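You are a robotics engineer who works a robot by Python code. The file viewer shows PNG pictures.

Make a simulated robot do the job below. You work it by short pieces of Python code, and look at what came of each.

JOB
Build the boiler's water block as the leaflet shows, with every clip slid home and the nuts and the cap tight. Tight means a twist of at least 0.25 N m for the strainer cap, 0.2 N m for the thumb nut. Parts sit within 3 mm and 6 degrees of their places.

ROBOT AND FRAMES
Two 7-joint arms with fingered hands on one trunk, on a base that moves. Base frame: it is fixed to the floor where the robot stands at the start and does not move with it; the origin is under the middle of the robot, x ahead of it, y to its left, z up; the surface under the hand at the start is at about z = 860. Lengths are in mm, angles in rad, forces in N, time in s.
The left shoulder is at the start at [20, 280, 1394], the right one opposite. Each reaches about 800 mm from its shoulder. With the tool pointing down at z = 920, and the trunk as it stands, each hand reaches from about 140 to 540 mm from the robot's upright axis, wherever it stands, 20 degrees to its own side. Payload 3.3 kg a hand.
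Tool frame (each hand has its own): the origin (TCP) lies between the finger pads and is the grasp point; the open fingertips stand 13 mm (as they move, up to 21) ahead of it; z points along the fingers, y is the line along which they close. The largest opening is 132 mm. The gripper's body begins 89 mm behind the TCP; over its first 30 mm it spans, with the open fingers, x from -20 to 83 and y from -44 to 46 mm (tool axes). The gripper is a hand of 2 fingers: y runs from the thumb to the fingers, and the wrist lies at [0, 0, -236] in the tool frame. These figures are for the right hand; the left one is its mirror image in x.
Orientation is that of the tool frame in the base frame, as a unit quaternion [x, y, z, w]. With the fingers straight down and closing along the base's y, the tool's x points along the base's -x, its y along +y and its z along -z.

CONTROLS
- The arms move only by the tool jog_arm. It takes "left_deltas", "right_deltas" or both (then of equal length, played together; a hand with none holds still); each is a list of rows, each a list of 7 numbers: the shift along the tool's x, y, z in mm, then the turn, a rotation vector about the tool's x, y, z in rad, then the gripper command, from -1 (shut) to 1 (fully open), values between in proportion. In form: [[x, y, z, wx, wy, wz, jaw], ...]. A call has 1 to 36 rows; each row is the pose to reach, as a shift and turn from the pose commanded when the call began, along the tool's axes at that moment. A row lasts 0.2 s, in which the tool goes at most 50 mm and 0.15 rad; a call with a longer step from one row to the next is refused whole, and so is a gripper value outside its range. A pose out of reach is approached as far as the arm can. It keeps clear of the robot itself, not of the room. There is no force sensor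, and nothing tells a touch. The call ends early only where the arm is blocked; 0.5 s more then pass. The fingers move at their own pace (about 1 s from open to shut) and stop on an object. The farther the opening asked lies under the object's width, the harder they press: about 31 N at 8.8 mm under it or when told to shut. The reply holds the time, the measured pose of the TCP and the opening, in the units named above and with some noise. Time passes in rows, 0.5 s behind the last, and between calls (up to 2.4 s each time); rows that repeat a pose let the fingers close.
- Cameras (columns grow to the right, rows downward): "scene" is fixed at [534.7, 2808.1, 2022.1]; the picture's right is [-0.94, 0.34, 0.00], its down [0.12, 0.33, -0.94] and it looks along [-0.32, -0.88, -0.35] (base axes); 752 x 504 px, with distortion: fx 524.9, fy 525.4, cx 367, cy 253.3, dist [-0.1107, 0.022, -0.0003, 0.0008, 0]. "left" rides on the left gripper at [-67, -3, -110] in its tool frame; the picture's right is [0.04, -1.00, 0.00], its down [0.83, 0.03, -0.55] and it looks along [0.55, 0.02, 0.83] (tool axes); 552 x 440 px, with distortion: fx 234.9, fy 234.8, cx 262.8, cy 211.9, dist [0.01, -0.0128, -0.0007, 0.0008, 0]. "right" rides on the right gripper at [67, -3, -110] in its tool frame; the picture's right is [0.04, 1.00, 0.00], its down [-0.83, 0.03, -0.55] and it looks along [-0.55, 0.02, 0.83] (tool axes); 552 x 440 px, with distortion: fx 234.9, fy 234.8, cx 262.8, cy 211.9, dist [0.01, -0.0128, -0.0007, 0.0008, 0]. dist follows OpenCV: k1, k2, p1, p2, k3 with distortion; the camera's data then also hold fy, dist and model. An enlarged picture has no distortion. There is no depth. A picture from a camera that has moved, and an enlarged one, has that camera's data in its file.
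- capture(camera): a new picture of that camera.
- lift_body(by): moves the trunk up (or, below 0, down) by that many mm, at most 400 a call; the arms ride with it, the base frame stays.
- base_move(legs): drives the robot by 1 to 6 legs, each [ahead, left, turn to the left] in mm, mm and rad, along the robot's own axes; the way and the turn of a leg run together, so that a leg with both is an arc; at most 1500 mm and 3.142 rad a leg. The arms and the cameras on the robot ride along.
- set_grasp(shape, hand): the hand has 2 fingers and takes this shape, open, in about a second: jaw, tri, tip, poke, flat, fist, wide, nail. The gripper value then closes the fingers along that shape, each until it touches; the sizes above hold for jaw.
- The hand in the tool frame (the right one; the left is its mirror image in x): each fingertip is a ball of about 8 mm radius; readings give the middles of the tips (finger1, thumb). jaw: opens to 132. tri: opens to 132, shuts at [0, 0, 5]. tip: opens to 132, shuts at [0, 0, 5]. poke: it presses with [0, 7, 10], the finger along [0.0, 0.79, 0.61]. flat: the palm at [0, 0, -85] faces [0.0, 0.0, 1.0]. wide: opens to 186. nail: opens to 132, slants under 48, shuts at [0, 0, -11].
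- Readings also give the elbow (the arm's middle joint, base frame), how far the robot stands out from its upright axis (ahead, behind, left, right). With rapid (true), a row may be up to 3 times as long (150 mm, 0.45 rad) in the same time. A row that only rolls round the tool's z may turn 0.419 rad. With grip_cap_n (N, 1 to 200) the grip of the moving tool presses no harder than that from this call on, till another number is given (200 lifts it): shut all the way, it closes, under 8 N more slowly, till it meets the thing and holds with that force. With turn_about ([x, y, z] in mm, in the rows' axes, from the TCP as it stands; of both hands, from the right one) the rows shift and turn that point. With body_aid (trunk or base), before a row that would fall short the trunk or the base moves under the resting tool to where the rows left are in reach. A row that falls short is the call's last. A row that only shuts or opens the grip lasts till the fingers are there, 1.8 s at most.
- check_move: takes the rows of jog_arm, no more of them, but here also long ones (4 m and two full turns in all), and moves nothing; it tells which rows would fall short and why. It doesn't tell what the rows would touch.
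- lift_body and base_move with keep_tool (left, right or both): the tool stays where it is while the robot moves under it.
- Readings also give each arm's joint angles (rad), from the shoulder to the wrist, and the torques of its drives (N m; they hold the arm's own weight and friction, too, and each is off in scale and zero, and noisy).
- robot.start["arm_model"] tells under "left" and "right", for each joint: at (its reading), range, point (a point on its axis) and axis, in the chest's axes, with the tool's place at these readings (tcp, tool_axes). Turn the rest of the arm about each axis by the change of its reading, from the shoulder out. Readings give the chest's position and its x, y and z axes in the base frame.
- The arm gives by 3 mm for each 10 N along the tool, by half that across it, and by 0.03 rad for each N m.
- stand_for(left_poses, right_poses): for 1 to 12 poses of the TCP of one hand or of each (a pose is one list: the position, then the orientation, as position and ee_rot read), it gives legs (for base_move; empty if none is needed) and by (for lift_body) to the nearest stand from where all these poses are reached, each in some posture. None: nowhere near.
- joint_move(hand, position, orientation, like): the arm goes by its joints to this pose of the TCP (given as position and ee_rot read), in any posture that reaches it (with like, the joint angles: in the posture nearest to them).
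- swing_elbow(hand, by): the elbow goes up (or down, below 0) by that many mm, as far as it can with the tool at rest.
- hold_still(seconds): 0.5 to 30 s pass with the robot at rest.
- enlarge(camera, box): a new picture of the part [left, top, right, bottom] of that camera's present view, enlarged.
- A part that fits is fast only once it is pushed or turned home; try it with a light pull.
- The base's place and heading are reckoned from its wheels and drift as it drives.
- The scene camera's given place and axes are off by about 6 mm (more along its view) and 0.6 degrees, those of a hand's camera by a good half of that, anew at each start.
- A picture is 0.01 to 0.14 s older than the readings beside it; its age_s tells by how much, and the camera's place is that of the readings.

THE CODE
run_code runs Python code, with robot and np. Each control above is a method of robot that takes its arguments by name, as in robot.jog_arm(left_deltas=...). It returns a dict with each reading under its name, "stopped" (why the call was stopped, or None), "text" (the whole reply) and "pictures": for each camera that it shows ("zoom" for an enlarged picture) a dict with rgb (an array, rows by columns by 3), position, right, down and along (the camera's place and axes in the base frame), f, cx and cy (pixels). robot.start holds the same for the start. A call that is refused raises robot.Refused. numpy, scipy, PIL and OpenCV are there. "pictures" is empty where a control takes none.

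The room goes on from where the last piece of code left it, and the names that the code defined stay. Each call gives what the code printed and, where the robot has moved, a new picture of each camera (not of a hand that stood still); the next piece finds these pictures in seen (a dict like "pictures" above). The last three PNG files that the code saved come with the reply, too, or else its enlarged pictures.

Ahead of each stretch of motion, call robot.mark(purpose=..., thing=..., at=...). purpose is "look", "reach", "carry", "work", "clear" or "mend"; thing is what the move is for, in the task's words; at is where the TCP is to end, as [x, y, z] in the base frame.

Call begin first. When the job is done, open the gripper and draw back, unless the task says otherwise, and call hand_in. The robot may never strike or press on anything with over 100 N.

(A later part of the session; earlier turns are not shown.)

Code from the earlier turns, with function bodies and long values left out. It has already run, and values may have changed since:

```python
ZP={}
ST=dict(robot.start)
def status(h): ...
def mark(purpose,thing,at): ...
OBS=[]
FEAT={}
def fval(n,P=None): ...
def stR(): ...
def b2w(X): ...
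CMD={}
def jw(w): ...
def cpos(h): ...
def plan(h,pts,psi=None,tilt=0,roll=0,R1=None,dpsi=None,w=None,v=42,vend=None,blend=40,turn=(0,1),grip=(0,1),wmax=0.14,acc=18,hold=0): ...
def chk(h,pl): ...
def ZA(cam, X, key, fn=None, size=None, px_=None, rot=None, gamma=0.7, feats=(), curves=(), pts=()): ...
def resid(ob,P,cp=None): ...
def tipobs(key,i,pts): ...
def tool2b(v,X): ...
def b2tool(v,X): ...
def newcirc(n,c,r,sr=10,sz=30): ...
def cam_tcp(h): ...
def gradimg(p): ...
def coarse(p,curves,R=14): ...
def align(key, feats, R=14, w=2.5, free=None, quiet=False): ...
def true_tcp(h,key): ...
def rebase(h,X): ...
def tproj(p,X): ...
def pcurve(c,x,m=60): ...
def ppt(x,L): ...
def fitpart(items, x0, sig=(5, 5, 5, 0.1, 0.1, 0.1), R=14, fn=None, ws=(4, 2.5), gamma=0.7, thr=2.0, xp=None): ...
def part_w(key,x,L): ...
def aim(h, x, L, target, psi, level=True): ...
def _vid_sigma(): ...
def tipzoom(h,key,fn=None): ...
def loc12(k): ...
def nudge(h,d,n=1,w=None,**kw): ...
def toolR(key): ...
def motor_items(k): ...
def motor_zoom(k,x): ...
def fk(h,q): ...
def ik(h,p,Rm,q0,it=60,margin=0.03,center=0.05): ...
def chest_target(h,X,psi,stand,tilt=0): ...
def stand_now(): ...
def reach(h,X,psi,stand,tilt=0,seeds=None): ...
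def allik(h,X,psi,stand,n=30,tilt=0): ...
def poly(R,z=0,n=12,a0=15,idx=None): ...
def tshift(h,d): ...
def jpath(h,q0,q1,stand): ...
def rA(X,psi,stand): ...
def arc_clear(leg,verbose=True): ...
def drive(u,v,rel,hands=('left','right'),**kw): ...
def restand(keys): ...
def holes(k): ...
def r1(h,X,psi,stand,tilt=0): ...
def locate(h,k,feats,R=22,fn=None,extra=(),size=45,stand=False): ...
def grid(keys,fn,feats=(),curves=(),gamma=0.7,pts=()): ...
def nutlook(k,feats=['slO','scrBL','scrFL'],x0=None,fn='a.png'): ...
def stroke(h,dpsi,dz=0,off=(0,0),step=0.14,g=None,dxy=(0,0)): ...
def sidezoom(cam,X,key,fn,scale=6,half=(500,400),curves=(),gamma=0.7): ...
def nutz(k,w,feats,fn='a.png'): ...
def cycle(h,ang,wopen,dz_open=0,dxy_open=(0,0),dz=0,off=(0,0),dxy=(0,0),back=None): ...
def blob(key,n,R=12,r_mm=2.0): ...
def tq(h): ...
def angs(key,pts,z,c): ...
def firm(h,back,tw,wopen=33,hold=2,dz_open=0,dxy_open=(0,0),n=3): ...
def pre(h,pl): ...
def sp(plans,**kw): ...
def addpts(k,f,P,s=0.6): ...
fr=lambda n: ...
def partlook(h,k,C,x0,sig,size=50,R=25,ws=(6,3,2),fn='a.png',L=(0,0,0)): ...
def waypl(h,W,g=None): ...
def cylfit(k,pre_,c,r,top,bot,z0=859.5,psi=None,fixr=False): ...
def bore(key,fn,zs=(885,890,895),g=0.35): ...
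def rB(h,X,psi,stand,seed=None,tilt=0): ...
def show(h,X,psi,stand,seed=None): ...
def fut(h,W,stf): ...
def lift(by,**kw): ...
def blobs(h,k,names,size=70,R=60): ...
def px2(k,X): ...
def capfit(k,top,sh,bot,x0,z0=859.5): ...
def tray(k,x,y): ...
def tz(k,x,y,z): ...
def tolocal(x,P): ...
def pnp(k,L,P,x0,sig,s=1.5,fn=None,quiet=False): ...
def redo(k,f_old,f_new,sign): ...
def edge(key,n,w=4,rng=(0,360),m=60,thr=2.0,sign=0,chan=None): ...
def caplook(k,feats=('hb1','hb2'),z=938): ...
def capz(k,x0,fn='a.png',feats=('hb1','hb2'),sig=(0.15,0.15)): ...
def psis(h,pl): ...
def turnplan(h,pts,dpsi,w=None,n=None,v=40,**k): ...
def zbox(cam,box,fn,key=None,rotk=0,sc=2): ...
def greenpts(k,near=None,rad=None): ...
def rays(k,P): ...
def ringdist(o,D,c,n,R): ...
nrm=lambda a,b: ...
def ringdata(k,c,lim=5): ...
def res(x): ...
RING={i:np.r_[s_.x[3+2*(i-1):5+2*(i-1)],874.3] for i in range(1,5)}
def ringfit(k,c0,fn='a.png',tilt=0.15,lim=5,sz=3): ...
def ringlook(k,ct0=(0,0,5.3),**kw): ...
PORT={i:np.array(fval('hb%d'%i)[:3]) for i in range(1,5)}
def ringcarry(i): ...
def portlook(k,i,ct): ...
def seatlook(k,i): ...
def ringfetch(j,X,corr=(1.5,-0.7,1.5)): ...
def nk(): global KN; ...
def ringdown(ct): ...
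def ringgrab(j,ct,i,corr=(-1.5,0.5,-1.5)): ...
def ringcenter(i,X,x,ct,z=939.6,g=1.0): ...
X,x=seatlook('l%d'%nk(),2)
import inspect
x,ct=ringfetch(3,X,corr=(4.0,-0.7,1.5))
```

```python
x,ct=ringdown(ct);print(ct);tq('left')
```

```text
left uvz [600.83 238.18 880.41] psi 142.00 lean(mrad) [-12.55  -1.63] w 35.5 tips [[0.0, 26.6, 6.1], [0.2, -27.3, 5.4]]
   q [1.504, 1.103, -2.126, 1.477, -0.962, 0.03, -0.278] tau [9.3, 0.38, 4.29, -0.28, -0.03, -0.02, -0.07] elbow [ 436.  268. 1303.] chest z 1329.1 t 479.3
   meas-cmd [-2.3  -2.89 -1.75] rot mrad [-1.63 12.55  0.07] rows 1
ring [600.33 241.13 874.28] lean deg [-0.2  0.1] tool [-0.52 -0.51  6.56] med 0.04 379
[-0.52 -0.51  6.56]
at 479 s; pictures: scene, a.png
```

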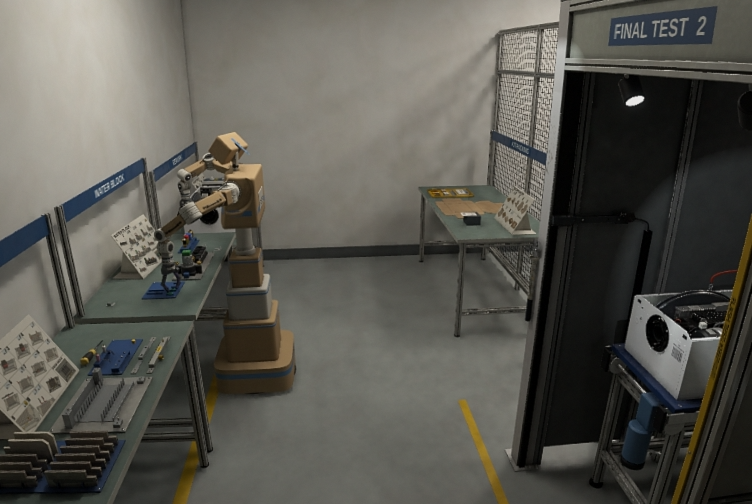

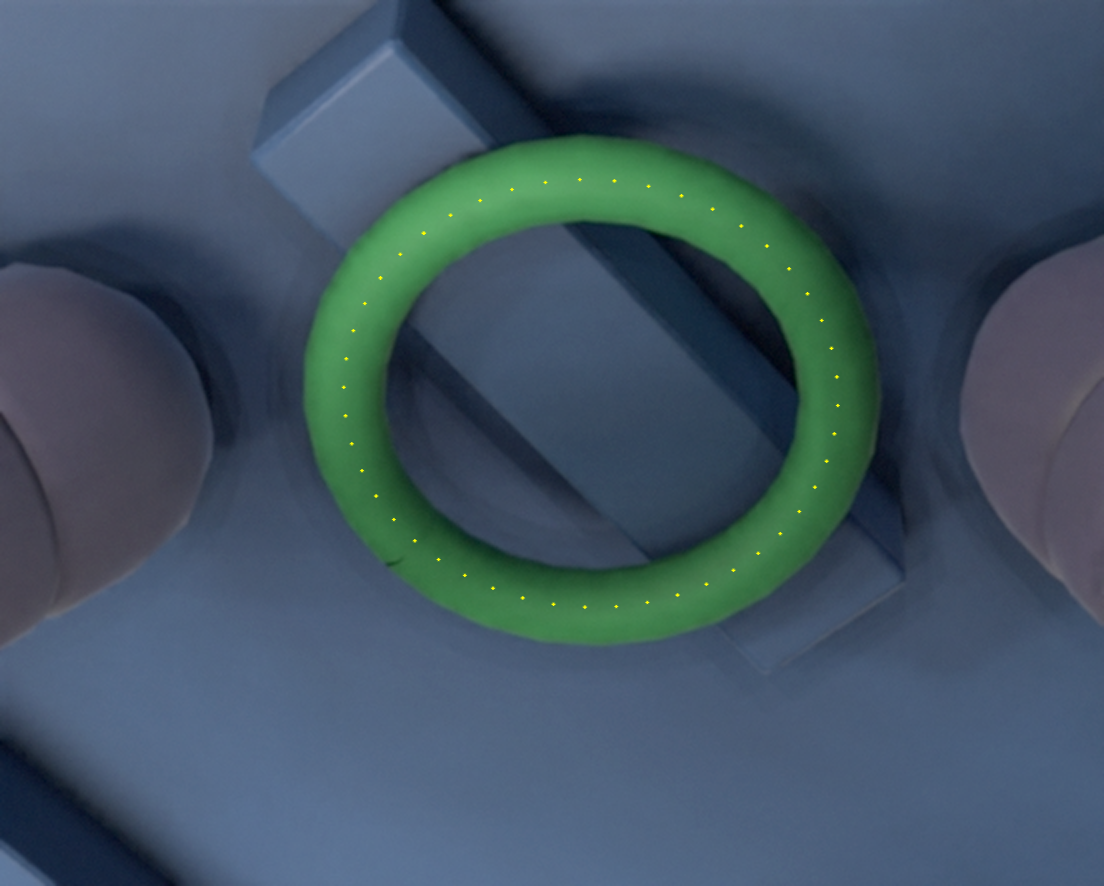

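```python
def ringgrab(j,ct,i,corr=(-1.5,0.5,-1.5)):
    Xt=RING[j]-stR()[0]@CMD['left'][1].apply(ct);rebase('left',Xt)
    T=tshift('left',[np.clip(ct[0],-0.8,0.8),np.clip(ct[1],-0.8,0.8),np.clip(ct[2]-5.8,0,0.7)]);R0=CMD['left'][1]
    sp({'left':[(b2w(T),R0,-1)]},grip_cap_n=5)
    x,ct=ringlook('l%d'%nk(),fn='b.png')
    if abs(x[3:5]).max()>0.12 or ST['left_width']<15: raise Exception('bad pinch')
    mark('carry','O-ring into port %d'%i,[564,PORT[i][1],941])
    c0=cpos('left');P=np.r_[PORT[i][:2],945]+corr
    pl=plan('left',[c0+[0,0,22],[640,c0[1]-25,935],[672,40,962],[668,-60,962],[600,P[1]+22,958],[P[0],P[1],954],P],psi=90,v=36,blend=30,turn=(0.1,0.8))
    sp({'left':pl},grip_cap_n=5);return portlook('l%d'%nk(),i,ct)
X,x,ct=ringgrab(3,ct,3,corr=(-5,0.5,-1));print(X,ct);tq('left')
```

```text
left uvz [600.18 241.22 881.02] psi 142.00 lean(mrad) [-12.55  -1.63] w 24.7 tips [[0.5, 20.3, 5.0], [-0.5, -19.9, 3.8]]
   q [1.501, 1.105, -2.126, 1.475, -0.958, 0.028, -0.281] tau [9.35, 0.67, 3.97, 0.34, -0.19, -0.07, 0.0] elbow [ 438.  269. 1302.] chest z 1329.1 t 480.4
   meas-cmd [0.69 1.26 0.86] rot mrad [-1.63 12.55  0.07] rows 1
ring [599.25 241.44 874.23] lean deg [-0.7  0.1] tool [-0.05  0.01  5.42] med 0.05 373
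left uvz [ 562.05 -230.95  944.92] psi 90.54 lean(mrad) [-13.19  -7.62] w 23.4 tips [[0.5, 20.3, 5.0], [0.4, -19.9, 5.1]]
   q [1.599, -0.122, -1.937, 1.672, -1.19, -0.007, 0.22] tau [11.45, -0.11, 4.98, 0.6, -0.15, -0.02, 0.04] elbow [ 575.  -40. 1326.] chest z 1329.1 t 485.2
   meas-cmd [3.11 2.4  0.92] rot mrad [-7.56 13.22  9.37] rows 18
obs 4 median rms 1.39 worst [('l114_scrBR', 'scrBR', 19.6), ('l114_scrFR', 'scrFR', 1.4), ('l114_hb4', 'hb4', 0.7), ('l114_hb3', 'hb3', 0.5)]
v140 [-0.38  0.95  0.71] mrad [ 0.61 -3.67  1.09] +- [0.08 0.11 0.25 1.62 1.52 0.91]
left true tcp [ 563.25 -230.33  945.56]  -cmd [4.31 3.03 1.56]  reading-true [-1.2  -0.62 -0.64] rot-cmd mrad [-5.6   9.81 10.13]
ring [ 562.94 -230.51  939.79] lean deg [0.2 2.2] tool [0.15 0.25 5.77] med 0.07 378
off [-1.    3.35 29.72]
[ 563.25 -230.33  945.56] [0.15 0.25 5.77]
at 485 s; pictures: scene, left, b.png, a.png
```

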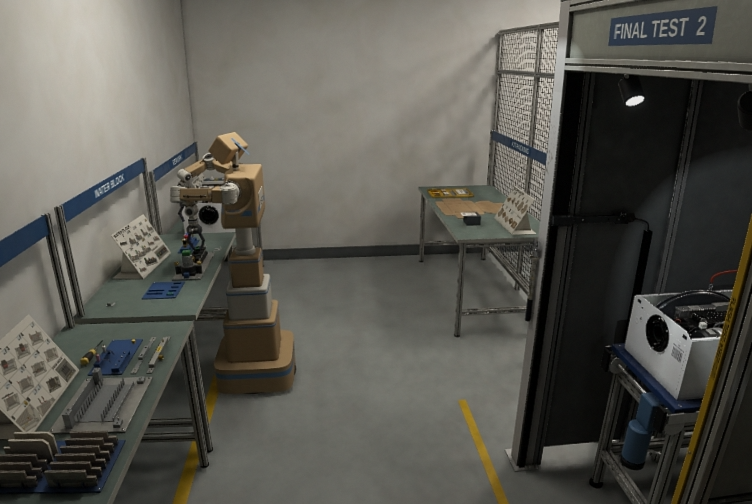

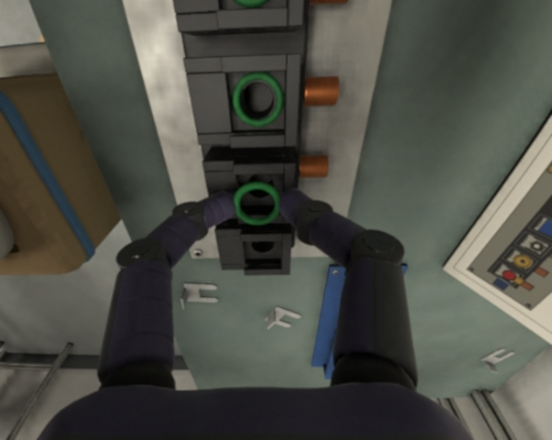

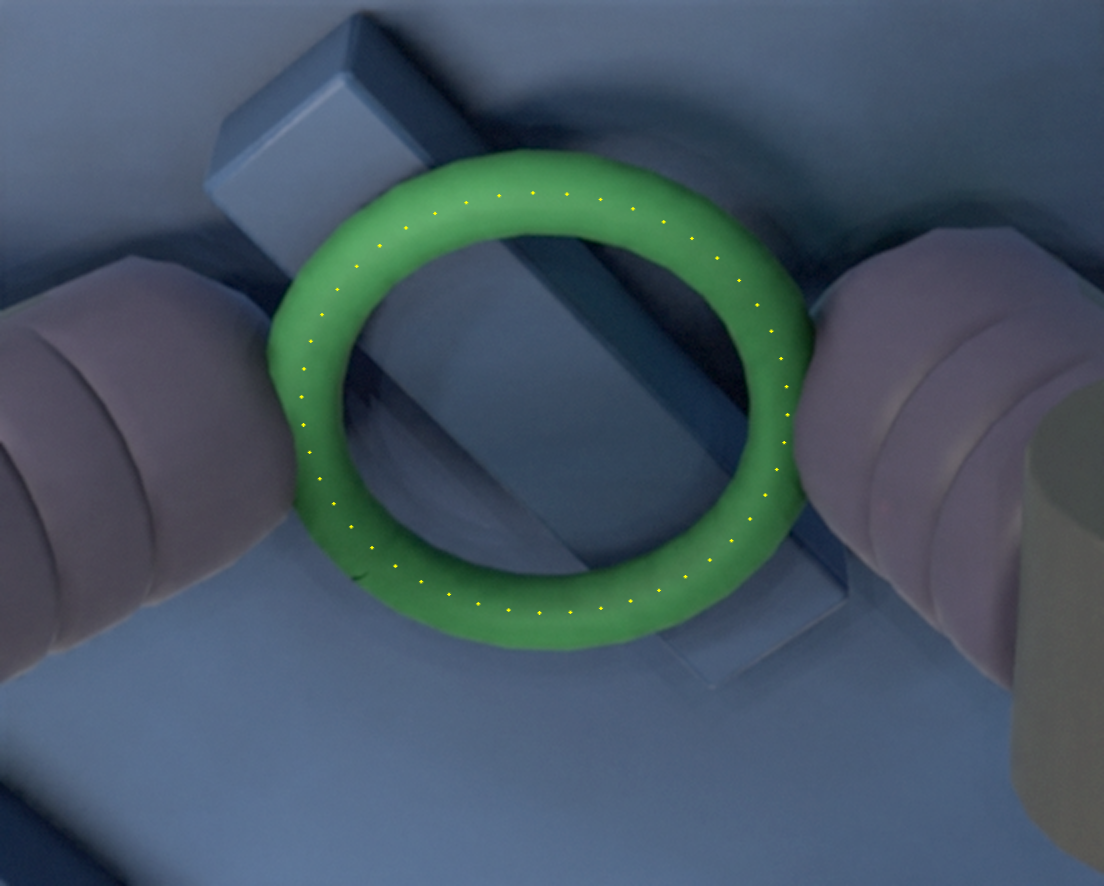

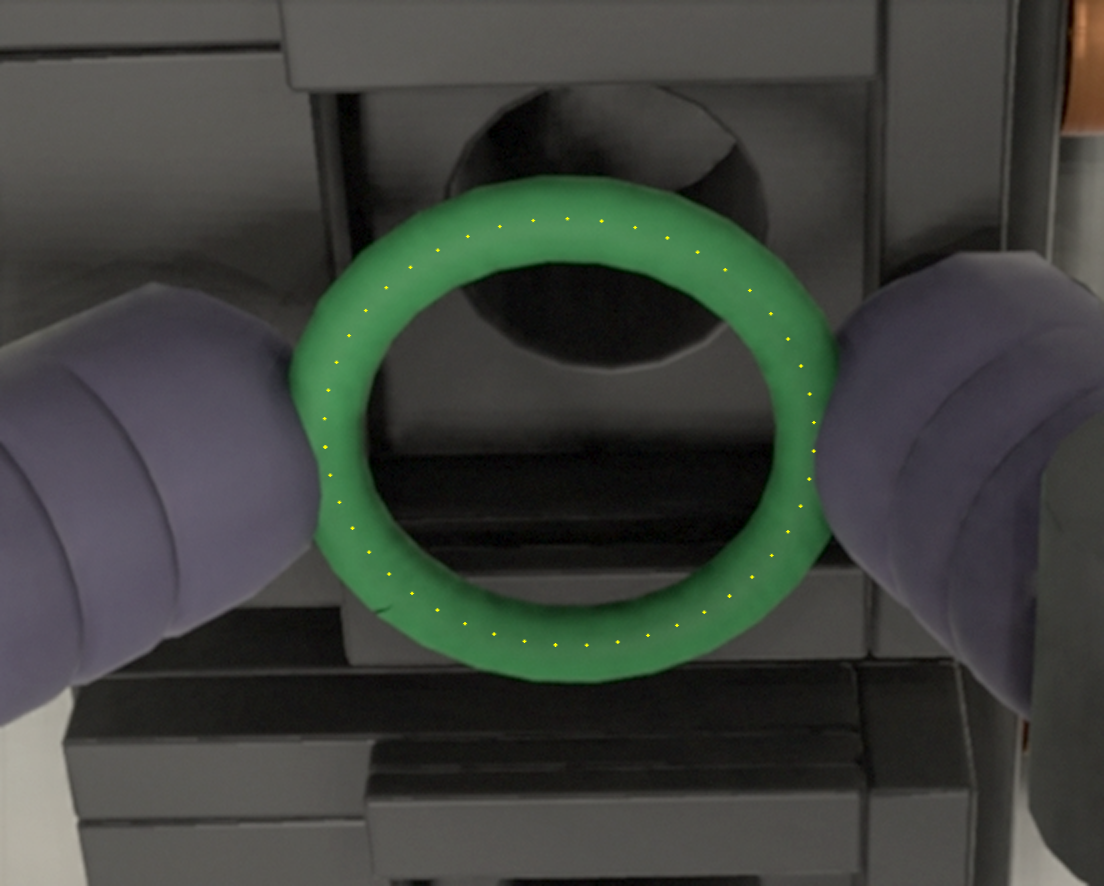

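```python
print({k:(FEAT[k][0],np.round(fval(k),1).tolist()) for k in FEAT})
def portlook(k,i,ct,f=None):
    if f is None: f=['scrFR']+([('hb%d'%(i+1),(190,350))] if i<4 else [])+[('hb%d'%i,(220,320))]
    X=locate('left',k,f,R=22);x,ct=ringlook(k+'o',ct,sz=0.4);print('off',x[:3]-PORT[i]);return X,x,ct
X,x,ct=portlook('l%d'%nk(),3,ct)
```

```text
{'scrBL': ('pt', [636.0, 75.1, 870.9]), 'scrFL': ('pt', [492.0, 75.1, 870.9]), 'scrBR': ('pt', [636.0, -334.6, 870.9]), 'scrFR': ('pt', [492.0, -334.6, 870.9]), 'cBL': ('pt', [645.1, 83.9, 867.4]), 'cFL': ('pt', [482.9, 83.9, 867.4]), 'cBR': ('pt', [645.1, -344.0, 867.4]), 'cFR': ('pt', [482.9, -344.0, 867.4]), 'studB': ('pt', [630.0, 5.0, 937.5]), 'studF': ('pt', [498.0, 5.0, 937.5]), 'postB': ('pt', [630.0, 5.0, 917.7]), 'postF': ('pt', [498.0, 5.0, 917.7]), 'shaft': ('pt', [564.0, 5.0, 906.6]), 'sleeve': ('pt', [564.0, -70.0, 929.9]), 'h1': ('pt', [563.9, -126.1, 910.1]), 'bL1': ('pt', [585.5, -104.5, 923.4]), 'rL1': ('pt', [548.3, -104.5, 923.4]), 'sL1': ('pt', [528.3, -104.5, 916.8]), 'bR1': ('pt', [585.5, -147.7, 923.4]), 'rR1': ('pt', [548.3, -147.7, 923.4]), 'sR1': ('pt', [528.3, -147.7, 916.8]), 'h2': ('pt', [563.9, -180.0, 910.1]), 'bL2': ('pt', [585.5, -158.4, 923.4]), 'rL2': ('pt', [548.3, -158.4, 923.4]), 'sL2': ('pt', [528.3, -158.4, 916.8]), 'bR2': ('pt', [585.5, -201.6, 923.4]), 'rR2': ('pt', [548.3, -201.6, 923.4]), 'sR2': ('pt', [528.3, -201.6, 916.8]), 'h3': ('pt', [563.9, -233.9, 910.1]), 'bL3': ('pt', [585.5, -212.2, 923.4]), 'rL3': ('pt', [548.3, -212.2, 923.4]), 'sL3': ('pt', [528.3, -212.2, 916.8]), 'bR3': ('pt', [585.5, -255.5, 923.4]), 'rR3': ('pt', [548.3, -255.5, 923.4]), 'sR3': ('pt', [528.3, -255.5, 916.8]), 'h4': ('pt', [563.9, -287.7, 910.1]), 'bL4': ('pt', [585.5, -266.1, 923.4]), 'rL4': ('pt',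 [548.3, -266.1, 923.4]), 'sL4': ('pt', [528.3, -266.1, 916.8]), 'bR4': ('pt', [585.5, -309.3, 923.4]), 'rR4': ('pt', [548.3, -309.3, 923.4]), 'sR4': ('pt', [528.3, -309.3, 916.8]), 'valve': ('pt', [731.7, 32.3, 877.9]), 'nut1': ('pt', [957.8, 161.1, 871.7]), 'sensor': ('pt', [683.7, -404.8, 939.6]), 'trayscr': ('pt', [737.5, 116.5, 866.8]), 'imp': ('pt', [663.2, 165.5, 888.1]), 'rackscr': ('pt', [645.9, -371.6, 866.9]), 'mhF': ('pt', [480.3, -655.0, 865.4]), 'mhB': ('pt', [610.7, -672.0, 865.1]), 'mtop': ('pt', [545.5, -663.5, 947.7]), 'hoO': ('circ', [564.0, 5.0, 917.4, 41.9]), 'hoRe': ('circ', [564.0, 5.0, 917.4, 37.0]), 'hoB': ('circ', [564.0, 5.0, 912.8, 30.4]), 'slO': ('circ', [564.0, -70.0, 929.9, 17.0]), 'slIn': ('circ', [564.0, -70.0, 929.9, 11.8]), 'hc1': ('circ', [563.9, -126.1, 910.1, 9.4]), 'hc2': ('circ', [563.9, -180.0, 910.1, 9.4]), 'hc3': ('circ', [563.9, -233.9, 910.1, 9.4]), 'hc4': ('circ', [563.9, -287.7, 910.1, 9.4]), 'tip0v6': ('tip', [-0.1, 25.8, 5.4, 8.5]), 'tip1v6': ('tip', [-0.0, -27.5, 5.9, 8.5]), 'hubO': ('circ', [663.2, 165.5, 888.1, 8.0]), 'hubIn': ('circ', [663.2, 165.5, 888.1, 3.4]), 'disc': ('circ', [663.2, 165.5, 866.7, 26.1]), 'sealO': ('circ', [691.4, 251.4, 876.2, 36.4]), 'sealI': ('circ', [691.4, 251.4, 876.2, 30.9]), 'tip0v7': ('tip', [0.1, 21.8, 5.2, 8.5]), 'tip1v7': ('tip', [-0.0, -23.2, 5.0, 8.5]), 'pcB': ('circ', [630.0, 5.0, 917.7, 9.9]), 'pcF': ('circ', [498.0, 5.0, 917.7, 9.9]), 'tip0v12': ('tip', [-0.1, 49.3, 5.2, 8.5]), 'tip1v12': ('tip', [-0.1, -50.0, 5.0, 8.5]), 'hub2': ('circ', [563.7, 5.3, 915.0, 8.0]), 'tip1v18': ('tip', [-0.1, -39.2, 4.9, 8.5]), 'tip0v18': ('tip', [0.2, 39.3, 4.9, 8.5]), 'mhFc': ('circ', [480.3, -655.0, 865.4, 3.8]), 'mhBc': ('circ', [610.7, -672.0, 865.1, 3.8]), 'mtc': ('circ', [545.5, -663.5, 947.7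, 7.5]), 'nut2': ('pt', [779.1, 370.7, 873.0]), 'trayscr2': ('pt', [571.8, 313.1, 867.1]), 'o1': ('pt', [599.2, 140.2, 874.0]), 'o2': ('pt', [593.5, 190.4, 874.1]), 'o3': ('pt', [599.3, 240.2, 874.1]), 'o4': ('pt', [599.3, 289.9, 874.2]), 'scBL': ('circ', [636.0, 75.1, 870.9, 2.1]), 'scFL': ('circ', [492.0, 75.1, 870.9, 2.1]), 'scBR': ('circ', [636.0, -334.6, 870.9, 2.1]), 'scFR': ('circ', [492.0, -334.6, 870.9, 2.1]), 'stB': ('circ', [630.0, 5.0, 937.5, 2.0]), 'stF': ('circ', [498.0, 5.0, 937.5, 2.0]), 'nzl26': ('circ', [630.0, 5.0, 941.0, 4.3]), 'nzl27': ('circ', [630.0, 5.0, 940.5, 4.2]), 'nzl28': ('circ', [630.0, 5.0, 940.5, 4.3]), 'nzl29': ('circ', [630.0, 5.0, 940.0, 4.2]), 'nzl30': ('circ', [630.0, 5.0, 940.0, 4.3]), 'nzl31': ('circ', [630.0, 5.0, 939.8, 4.3]), 'nzl32': ('circ', [629.4, 4.5, 941.3, 4.3]), 'nzl33': ('circ', [630.0, 5.0, 939.3, 4.3]), 'nzl34': ('circ', [630.0, 5.0, 939.0, 4.3]), 'nzl35': ('circ', [630.0, 5.0, 938.7, 4.3]), 'nzl36': ('circ', [630.0, 5.0, 938.4, 4.3]), 'nzl37': ('circ', [630.0, 5.0, 938.0, 4.2]), 'nzl38': ('circ', [629.4, 4.4, 935.7, 4.3]), 'nzl39': ('circ', [630.0, 5.0, 937.5, 4.2]), 'nzl40': ('circ', [630.0, 5.0, 937.3, 4.2]), 'nzl41': ('circ', [630.0, 5.0, 937.3, 4.3]), 'nzl42': ('circ', [630.0, 5.0, 936.8, 4.2]), 'nzl43': ('circ', [630.2, 4.3, 936.2, 4.1]), 'nzl44': ('circ', [630.0, 5.0, 936.6, 4.2]), 'nzl45': ('circ', [630.0, 5.0, 936.9, 4.1]), 'vTop': ('circ', [732.5, 31.6, 879.2, 10.2]), 'vIn': ('circ', [732.5, 31.6, 879.2, 8.0]), 'vBot': ('circ', [732.5, 31.6, 859.5, 10.2]), 'srTop': ('circ', [846.7, 451.4, 886.3, 10.3]), 'srBot': ('circ', [846.7, 451.4, 859.5, 10.3]), 'hb1': ('circ', [563.9, -126.1, 910.1, 9.7]), 'hb2': ('circ', [563.9, -180.0, 910.1, 9.7]), 'hb3': ('circ', [563.9, -233.9, 910.1, 9.7]), 'hb4': ('circ', [563.9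, -287.7, 910.1, 9.7])}
obs 7 median rms 0.98 worst [('l114_scrBR', 'scrBR', 19.5), ('l114_scrFR', 'scrFR', 0.9), ('l115_hb4', 'hb4', 0.7), ('l115_scrFR', 'scrFR', 0.7), ('l114_hb4', 'hb4', 0.7)]
v140 [-0.42  1.02  0.92] mrad [ 1.83 -5.15  1.37] +- [0.06 0.08 0.21 1.42 1.2  0.69]
left true tcp [ 563.19 -230.28  945.78]  -cmd [4.25 3.08 1.78]  reading-true [-1.14 -0.67 -0.86] rot-cmd mrad [-4.02  8.71 10.41]
ring [ 562.84 -230.54  939.84] lean deg [0.1 2.2] tool [0.24 0.3  5.94] med 0.07 383
off [-1.1   3.32 29.76]
at 485 s; pictures: a.png
```

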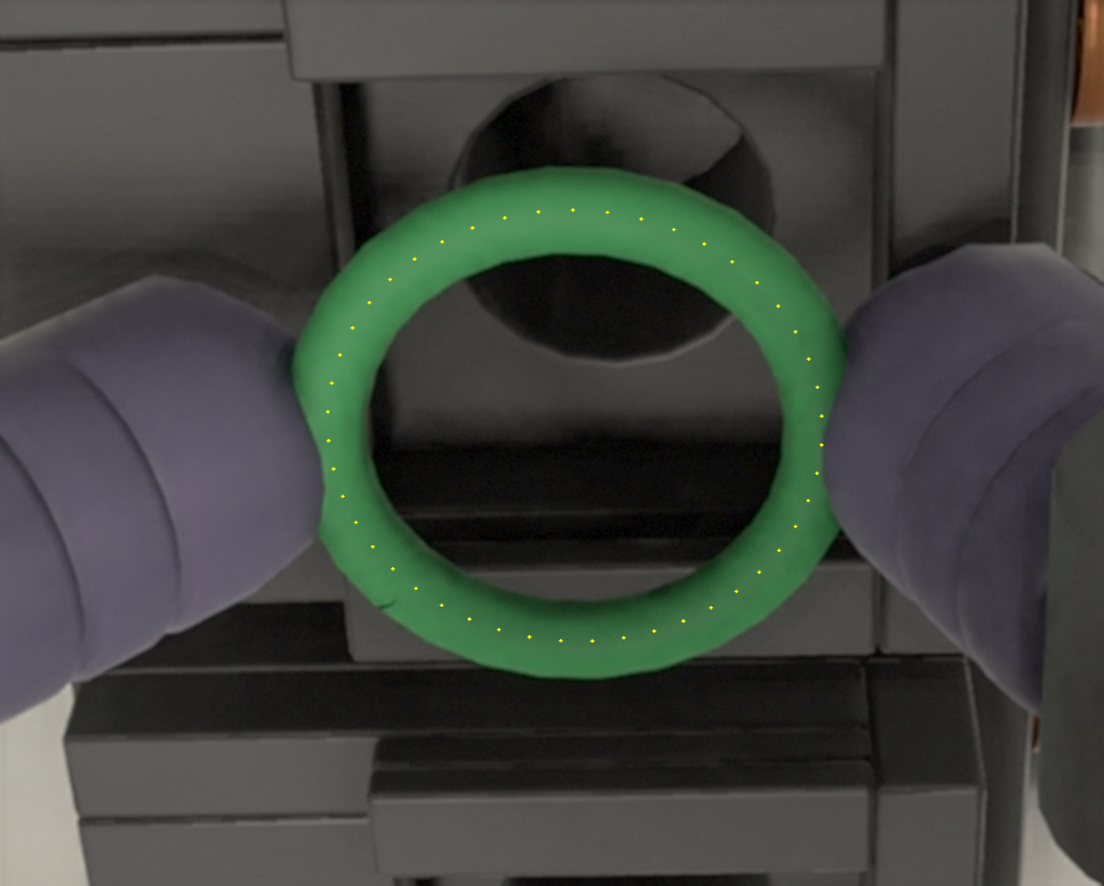

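```python
OBS[:]=[o for o in OBS if not (o.get('k')=='l114_scrBR' or o.get('key')=='l114_scrBR')]
X,x,ct=ringcenter(3,X,x,ct,z=941);tq('left')
```

```text
left uvz [ 564.15 -233.58  940.51] psi 90.38 lean(mrad) [-10.8  -4.4] w 23.4 tips [[0.5, 20.3, 5.0], [0.4, -19.9, 5.1]]
   q [1.588, -0.134, -1.946, 1.648, -1.185, -0.009, 0.208] tau [11.65, 0.38, 4.56, 0.4, -0.02, -0.09, 0.06] elbow [ 576.  -44. 1324.] chest z 1329.1 t 486.0
   meas-cmd [-0.14  0.02 -0.49] rot mrad [-4.37 10.81  6.56] rows 2
obs 3 median rms 1.12 worst [('l116_scrFR', 'scrFR', 1.1), ('l116_hb4', 'hb4', 0.7), ('l116_hb3', 'hb3', 0.6)]
v141 [-0.34  0.15  1.03] mrad [ 1.05 -2.62  0.9 ] +- [0.07 0.1  0.24 1.61 1.47 0.89]
left true tcp [ 564.11 -233.13  941.41]  -cmd [-0.18  0.47  0.41]  reading-true [ 0.04 -0.44 -0.9 ] rot-cmd mrad [-4.54  9.86  9.79]
ring [ 563.76 -233.25  935.7 ] lean deg [0. 2.] tool [0.1  0.31 5.71] med 0.07 382
off [-0.19  0.61 25.63]
at 486 s; pictures: scene, left, a.png
```

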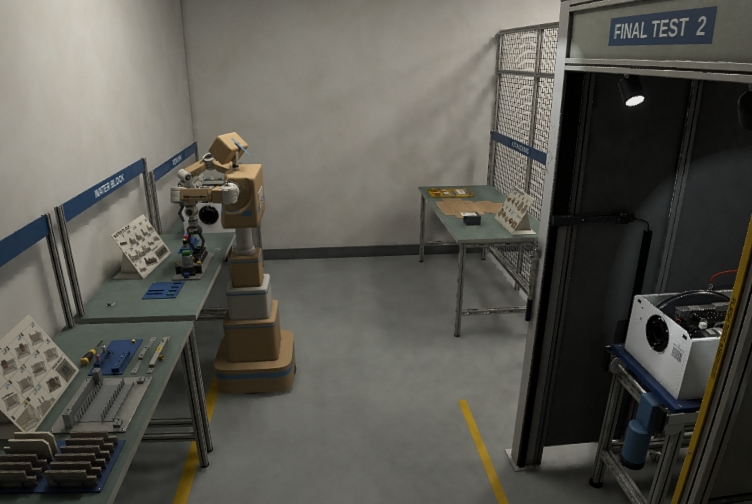

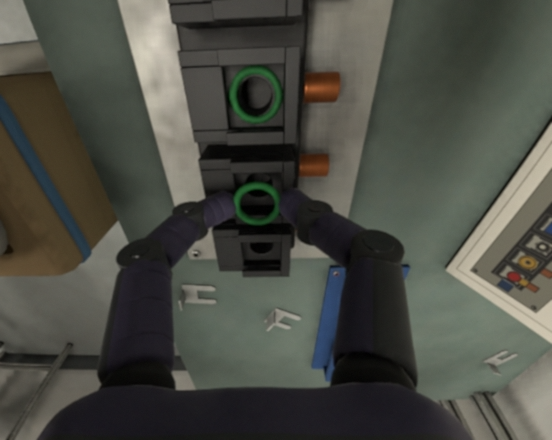

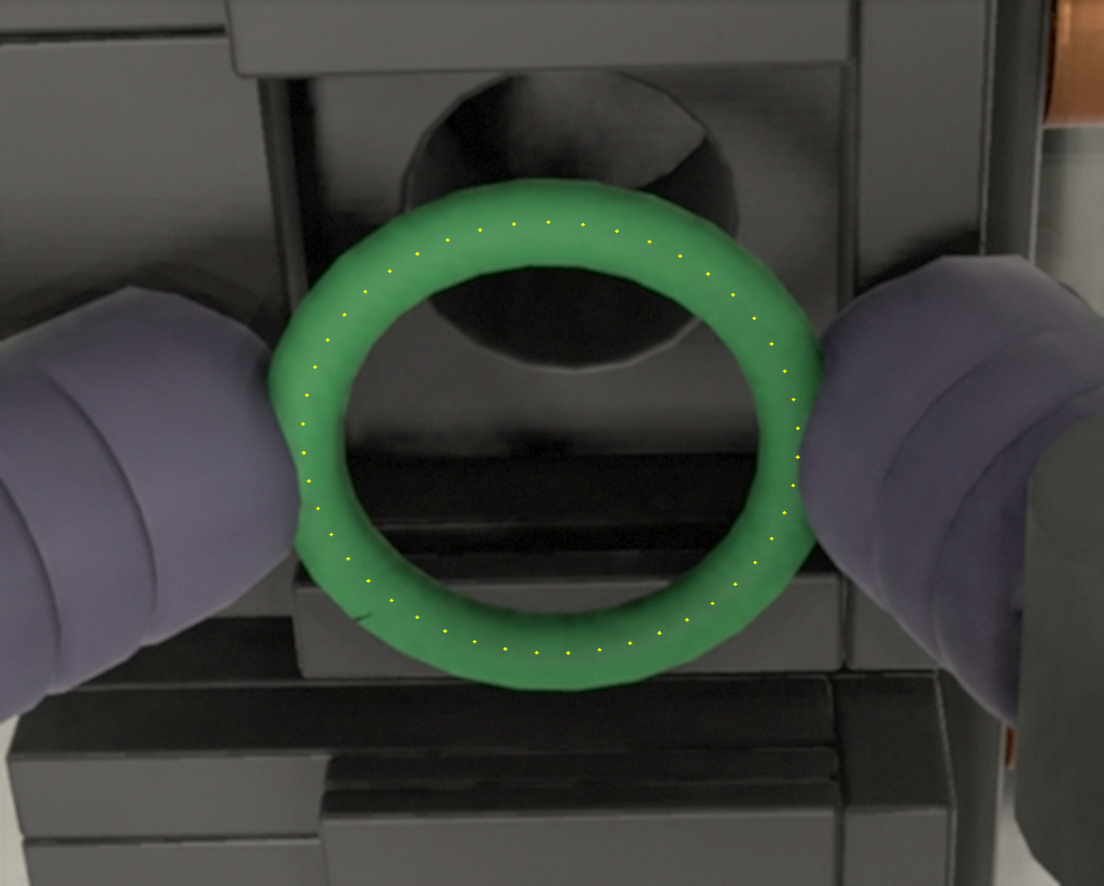

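```python
def seatlook(k,i,f=None):
    if f is None: f=['scrFR']+([('hb%d'%(i+1),(190,350))] if i<4 else [])
    X=locate('left',k,f,R=22);ZA('left',PORT[i]+[0,0,4],k+'o',size=55,rot=False);x,_=ringfit(k+'o',PORT[i]+[0,0,2],lim=7);print('off',x[:3]-PORT[i]);return X,x
mark('clear','O-ring in port 3',[564,-233.9,941])
p,R0=CMD['left'];sp({'left':[(b2w(cpos('left')+[0,-0.3,0]),R0,jw(37))]},grip_cap_n=5)
X,x=seatlook('l%d'%nk(),3)
```

```text
left uvz [ 564.19 -233.36  940.51] psi 90.38 lean(mrad) [-10.8  -4.4] w 36.5 tips [[0.1, 27.9, 6.6], [0.0, -27.2, 5.4]]
   q [1.588, -0.134, -1.946, 1.648, -1.185, -0.009, 0.208] tau [11.7, -0.24, 5.17, 0.42, -0.07, -0.03, 0.01] elbow [ 576.  -44. 1324.] chest z 1329.1 t 487.0
   meas-cmd [-0.1   0.54 -0.49] rot mrad [-4.37 10.81  6.56] rows 1
obs 2 median rms 1.07 worst [('l117_scrFR', 'scrFR', 0.9), ('l117_hb4', 'hb4', 0.7)]
v142 [-0.42 -0.01  0.44] mrad [ 1.2  -2.37 -0.86] +- [0.12 0.4  0.41 1.87 1.55 1.64]
left true tcp [ 564.09 -233.12  940.81]  -cmd [-0.2   0.78 -0.19]  reading-true [ 0.1  -0.24 -0.3 ] rot-cmd mrad [-4.45  9.86  8.34]
ring [ 563.47 -234.3   912.33] lean deg [-0.4  1.2] tool [ 1.08  0.36 28.49] med 0.08 358
off [-0.47 -0.45  2.26]
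at 487 s; pictures: scene, left, a.png
```

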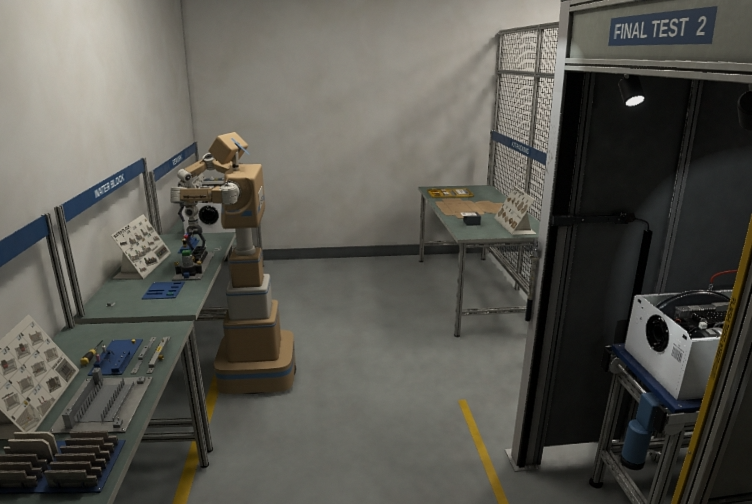

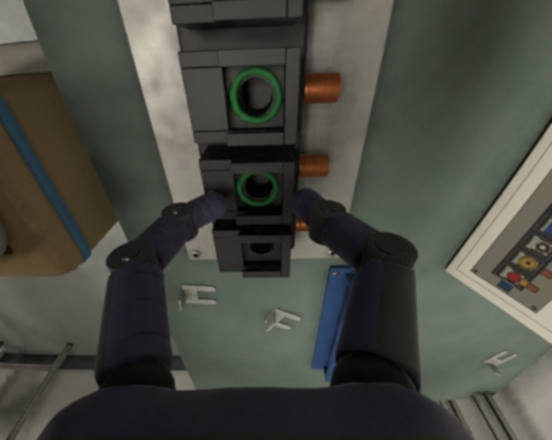

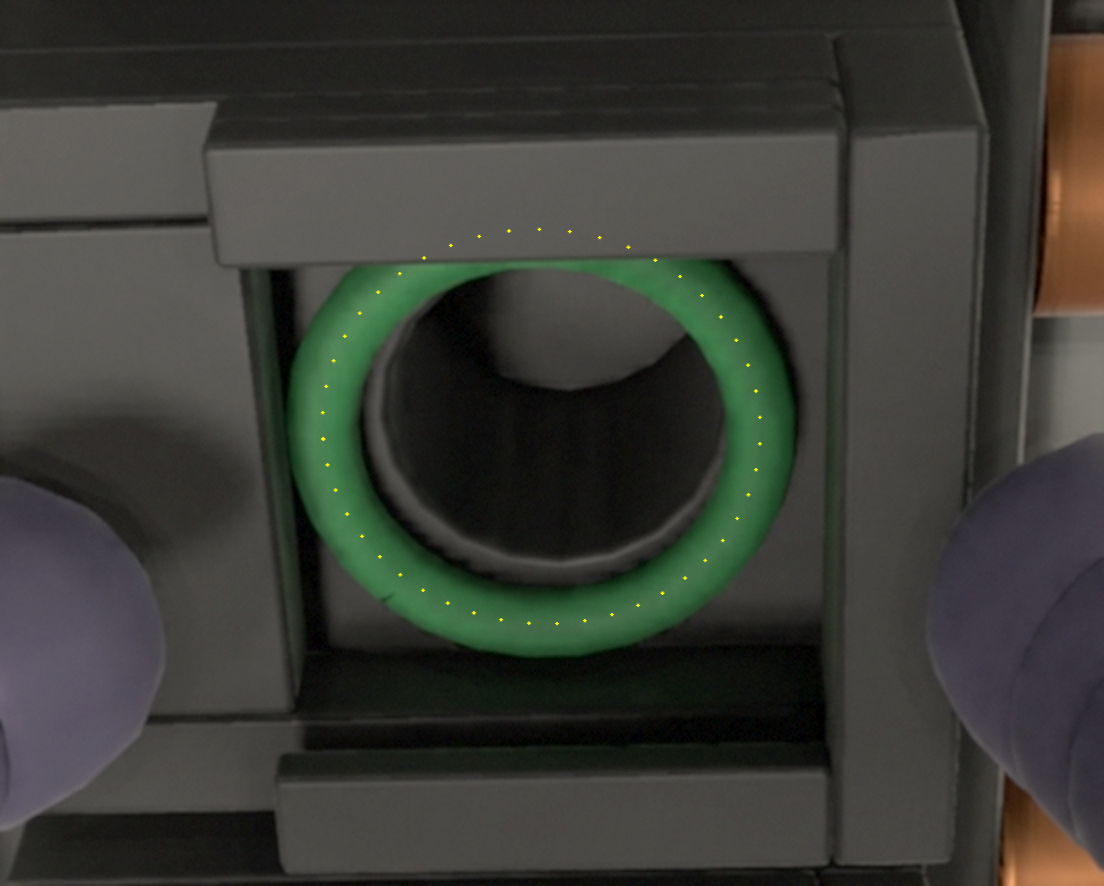

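```python
ZA('left',[475,-416,864],'l117k1',size=80,rot=False);ZA('left',[585,-470,864],'l117k2',size=80,rot=False)
grid(['l117k1','l117k2'],'a.png')
show('left',[564,-287.7,941],90,(271.4,-260.7,0,1329))
show('left',[559,-287.7,954],90,(271.4,-260.7,0,1329))
show('left',[600,290,880],142,(271.4,-260.7,0,1329))
```

```text
at 487 s; pictures: a.png
```

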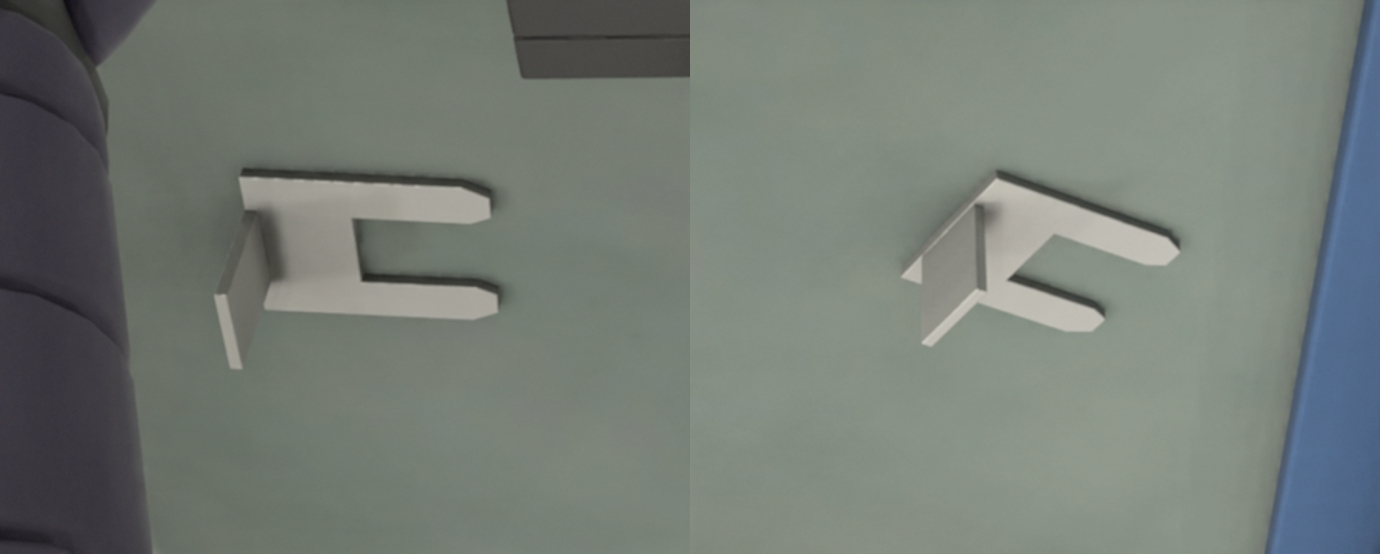

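```python
print(show('left',[564,-287.7,941],90,(271.4,-260.7,0,1329)))
print(show('left',[559,-287.7,954],90,(271.4,-260.7,0,1329)))
print(show('left',[600,290,880],142,(271.4,-260.7,0,1329)))
print(show('left',[600,290,905],142,(271.4,-260.7,0,1329)))
rebase('left',X)
j=4;T=RING[j]+np.array([0,0,5.6+4])+[4,-0.7,1.5]
pl=plan('left',[X+[0,0,20],[600,X[1]+8,960],[668,-60,962],[672,40,960],[640,T[1]-25,930],T+[0,0,14],T],psi=142,w=37,v=42,blend=30,turn=(0.2,0.9))
print(pre('left',pl))
```

```text
(289,-22,-388) e0 m0.08 q=[1.6, -0.3, -2.0, 1.4, -1.2, 0.1, 0.2]
(284,-22,-375) e0 m0.08 q=[1.6, -0.3, -1.9, 1.5, -1.2, 0.1, 0.2]
(325,556,-449) e0 m0.44 q=[1.3, 1.2, -1.9, 1.3, -1.0, 0.1, -0.5]
(325,556,-424) e0 m0.37 q=[1.4, 1.2, -1.9, 1.3, -1.1, 0.1, -0.5]
(True, array([599.72, 287.36, 878.06]))
at 487 s; pictures: scene
```

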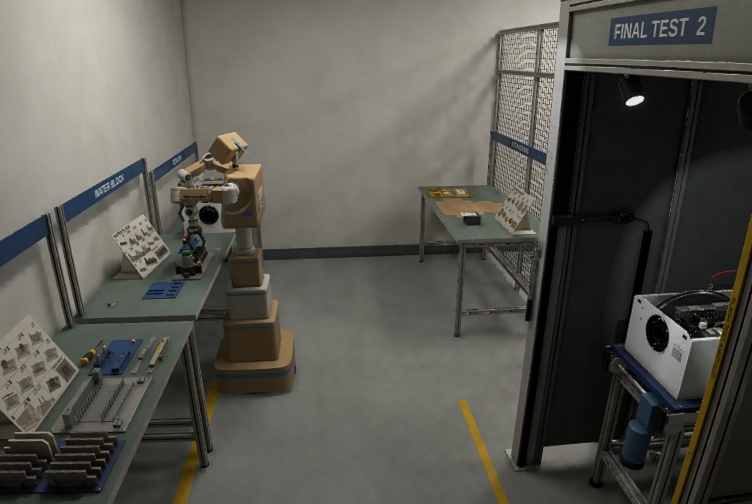

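```python
x,ct=ringfetch(4,X,corr=(4.5,0.5,0.8));print(x,ct)
```

```text
left uvz [601.36 288.14 883.67] psi 142.51 lean(mrad) [-9.36 -6.36] w 36.0 tips [[0.1, 27.9, 6.6], [0.0, -27.2, 5.4]]
   q [1.503, 1.127, -2.149, 1.306, -0.942, 0.131, -0.433] tau [9.1, 0.17, 3.94, -0.81, -0.14, 0.04, 0.03] elbow [ 431.  272. 1305.] chest z 1329.4 t 491.7
   meas-cmd [-2.76 -2.32 -1.03] rot mrad [-6.32  9.38  9.01] rows 18
ring [601.46 290.04 874.01] lean deg [-0.3 -0.2] tool [-0.75 -0.54  8.27] med 0.05 379
[601.46 290.04 874.01  -0.01  -0.     1.93] [-0.75 -0.54  8.27]
at 492 s; pictures: scene, left, a.png
```

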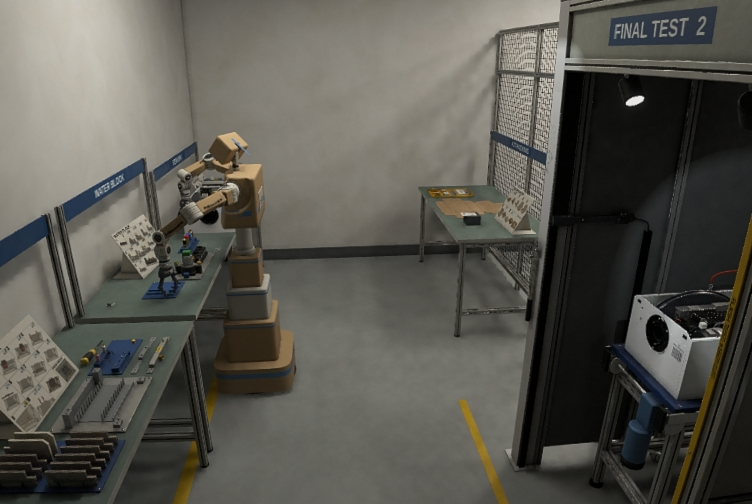

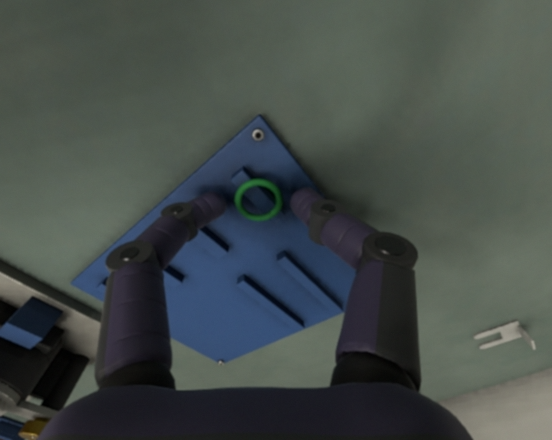

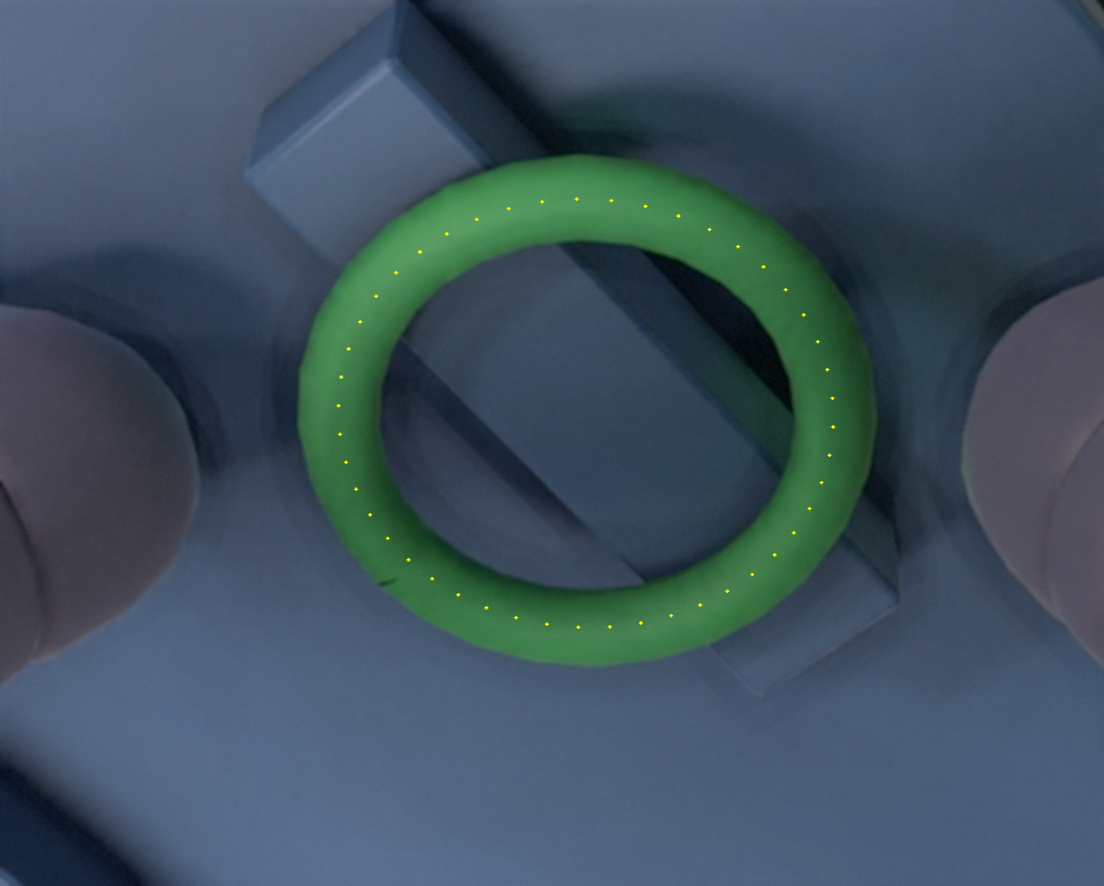

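```python
ZA('left',[885,375,866],'l118k3',size=90,rot=False)
T=tshift('left',[ct[0]-0.1,ct[1]-0.1,ct[2]-5.5]);nudge('left',T-cpos('left'),1)
x,ct=ringlook('l%d'%nk(),(0,0,5.7),tilt=0.01);print(ct);tq('left');grid(['l118k3'],'b.png')
```

```text
left uvz [600.94 288.54 881.37] psi 142.51 lean(mrad) [-9.36 -6.36] w 36.3 tips [[0.1, 27.9, 6.6], [0.0, -27.2, 5.4]]
   q [1.494, 1.126, -2.149, 1.297, -0.935, 0.134, -0.436] tau [9.44, 0.75, 3.69, 0.1, -0.05, -0.05, 0.01] elbow [ 432.  271. 1303.] chest z 1329.4 t 492.2
   meas-cmd [-2.91 -2.95 -0.57] rot mrad [-6.32  9.38  9.01] rows 1
ring [600.64 291.01 873.8 ] lean deg [-0.3 -0.2] tool [-0.27 -0.35  6.08] med 0.05 375
[-0.27 -0.35  6.08]
at 492 s; pictures: scene, a.png, b.png
```

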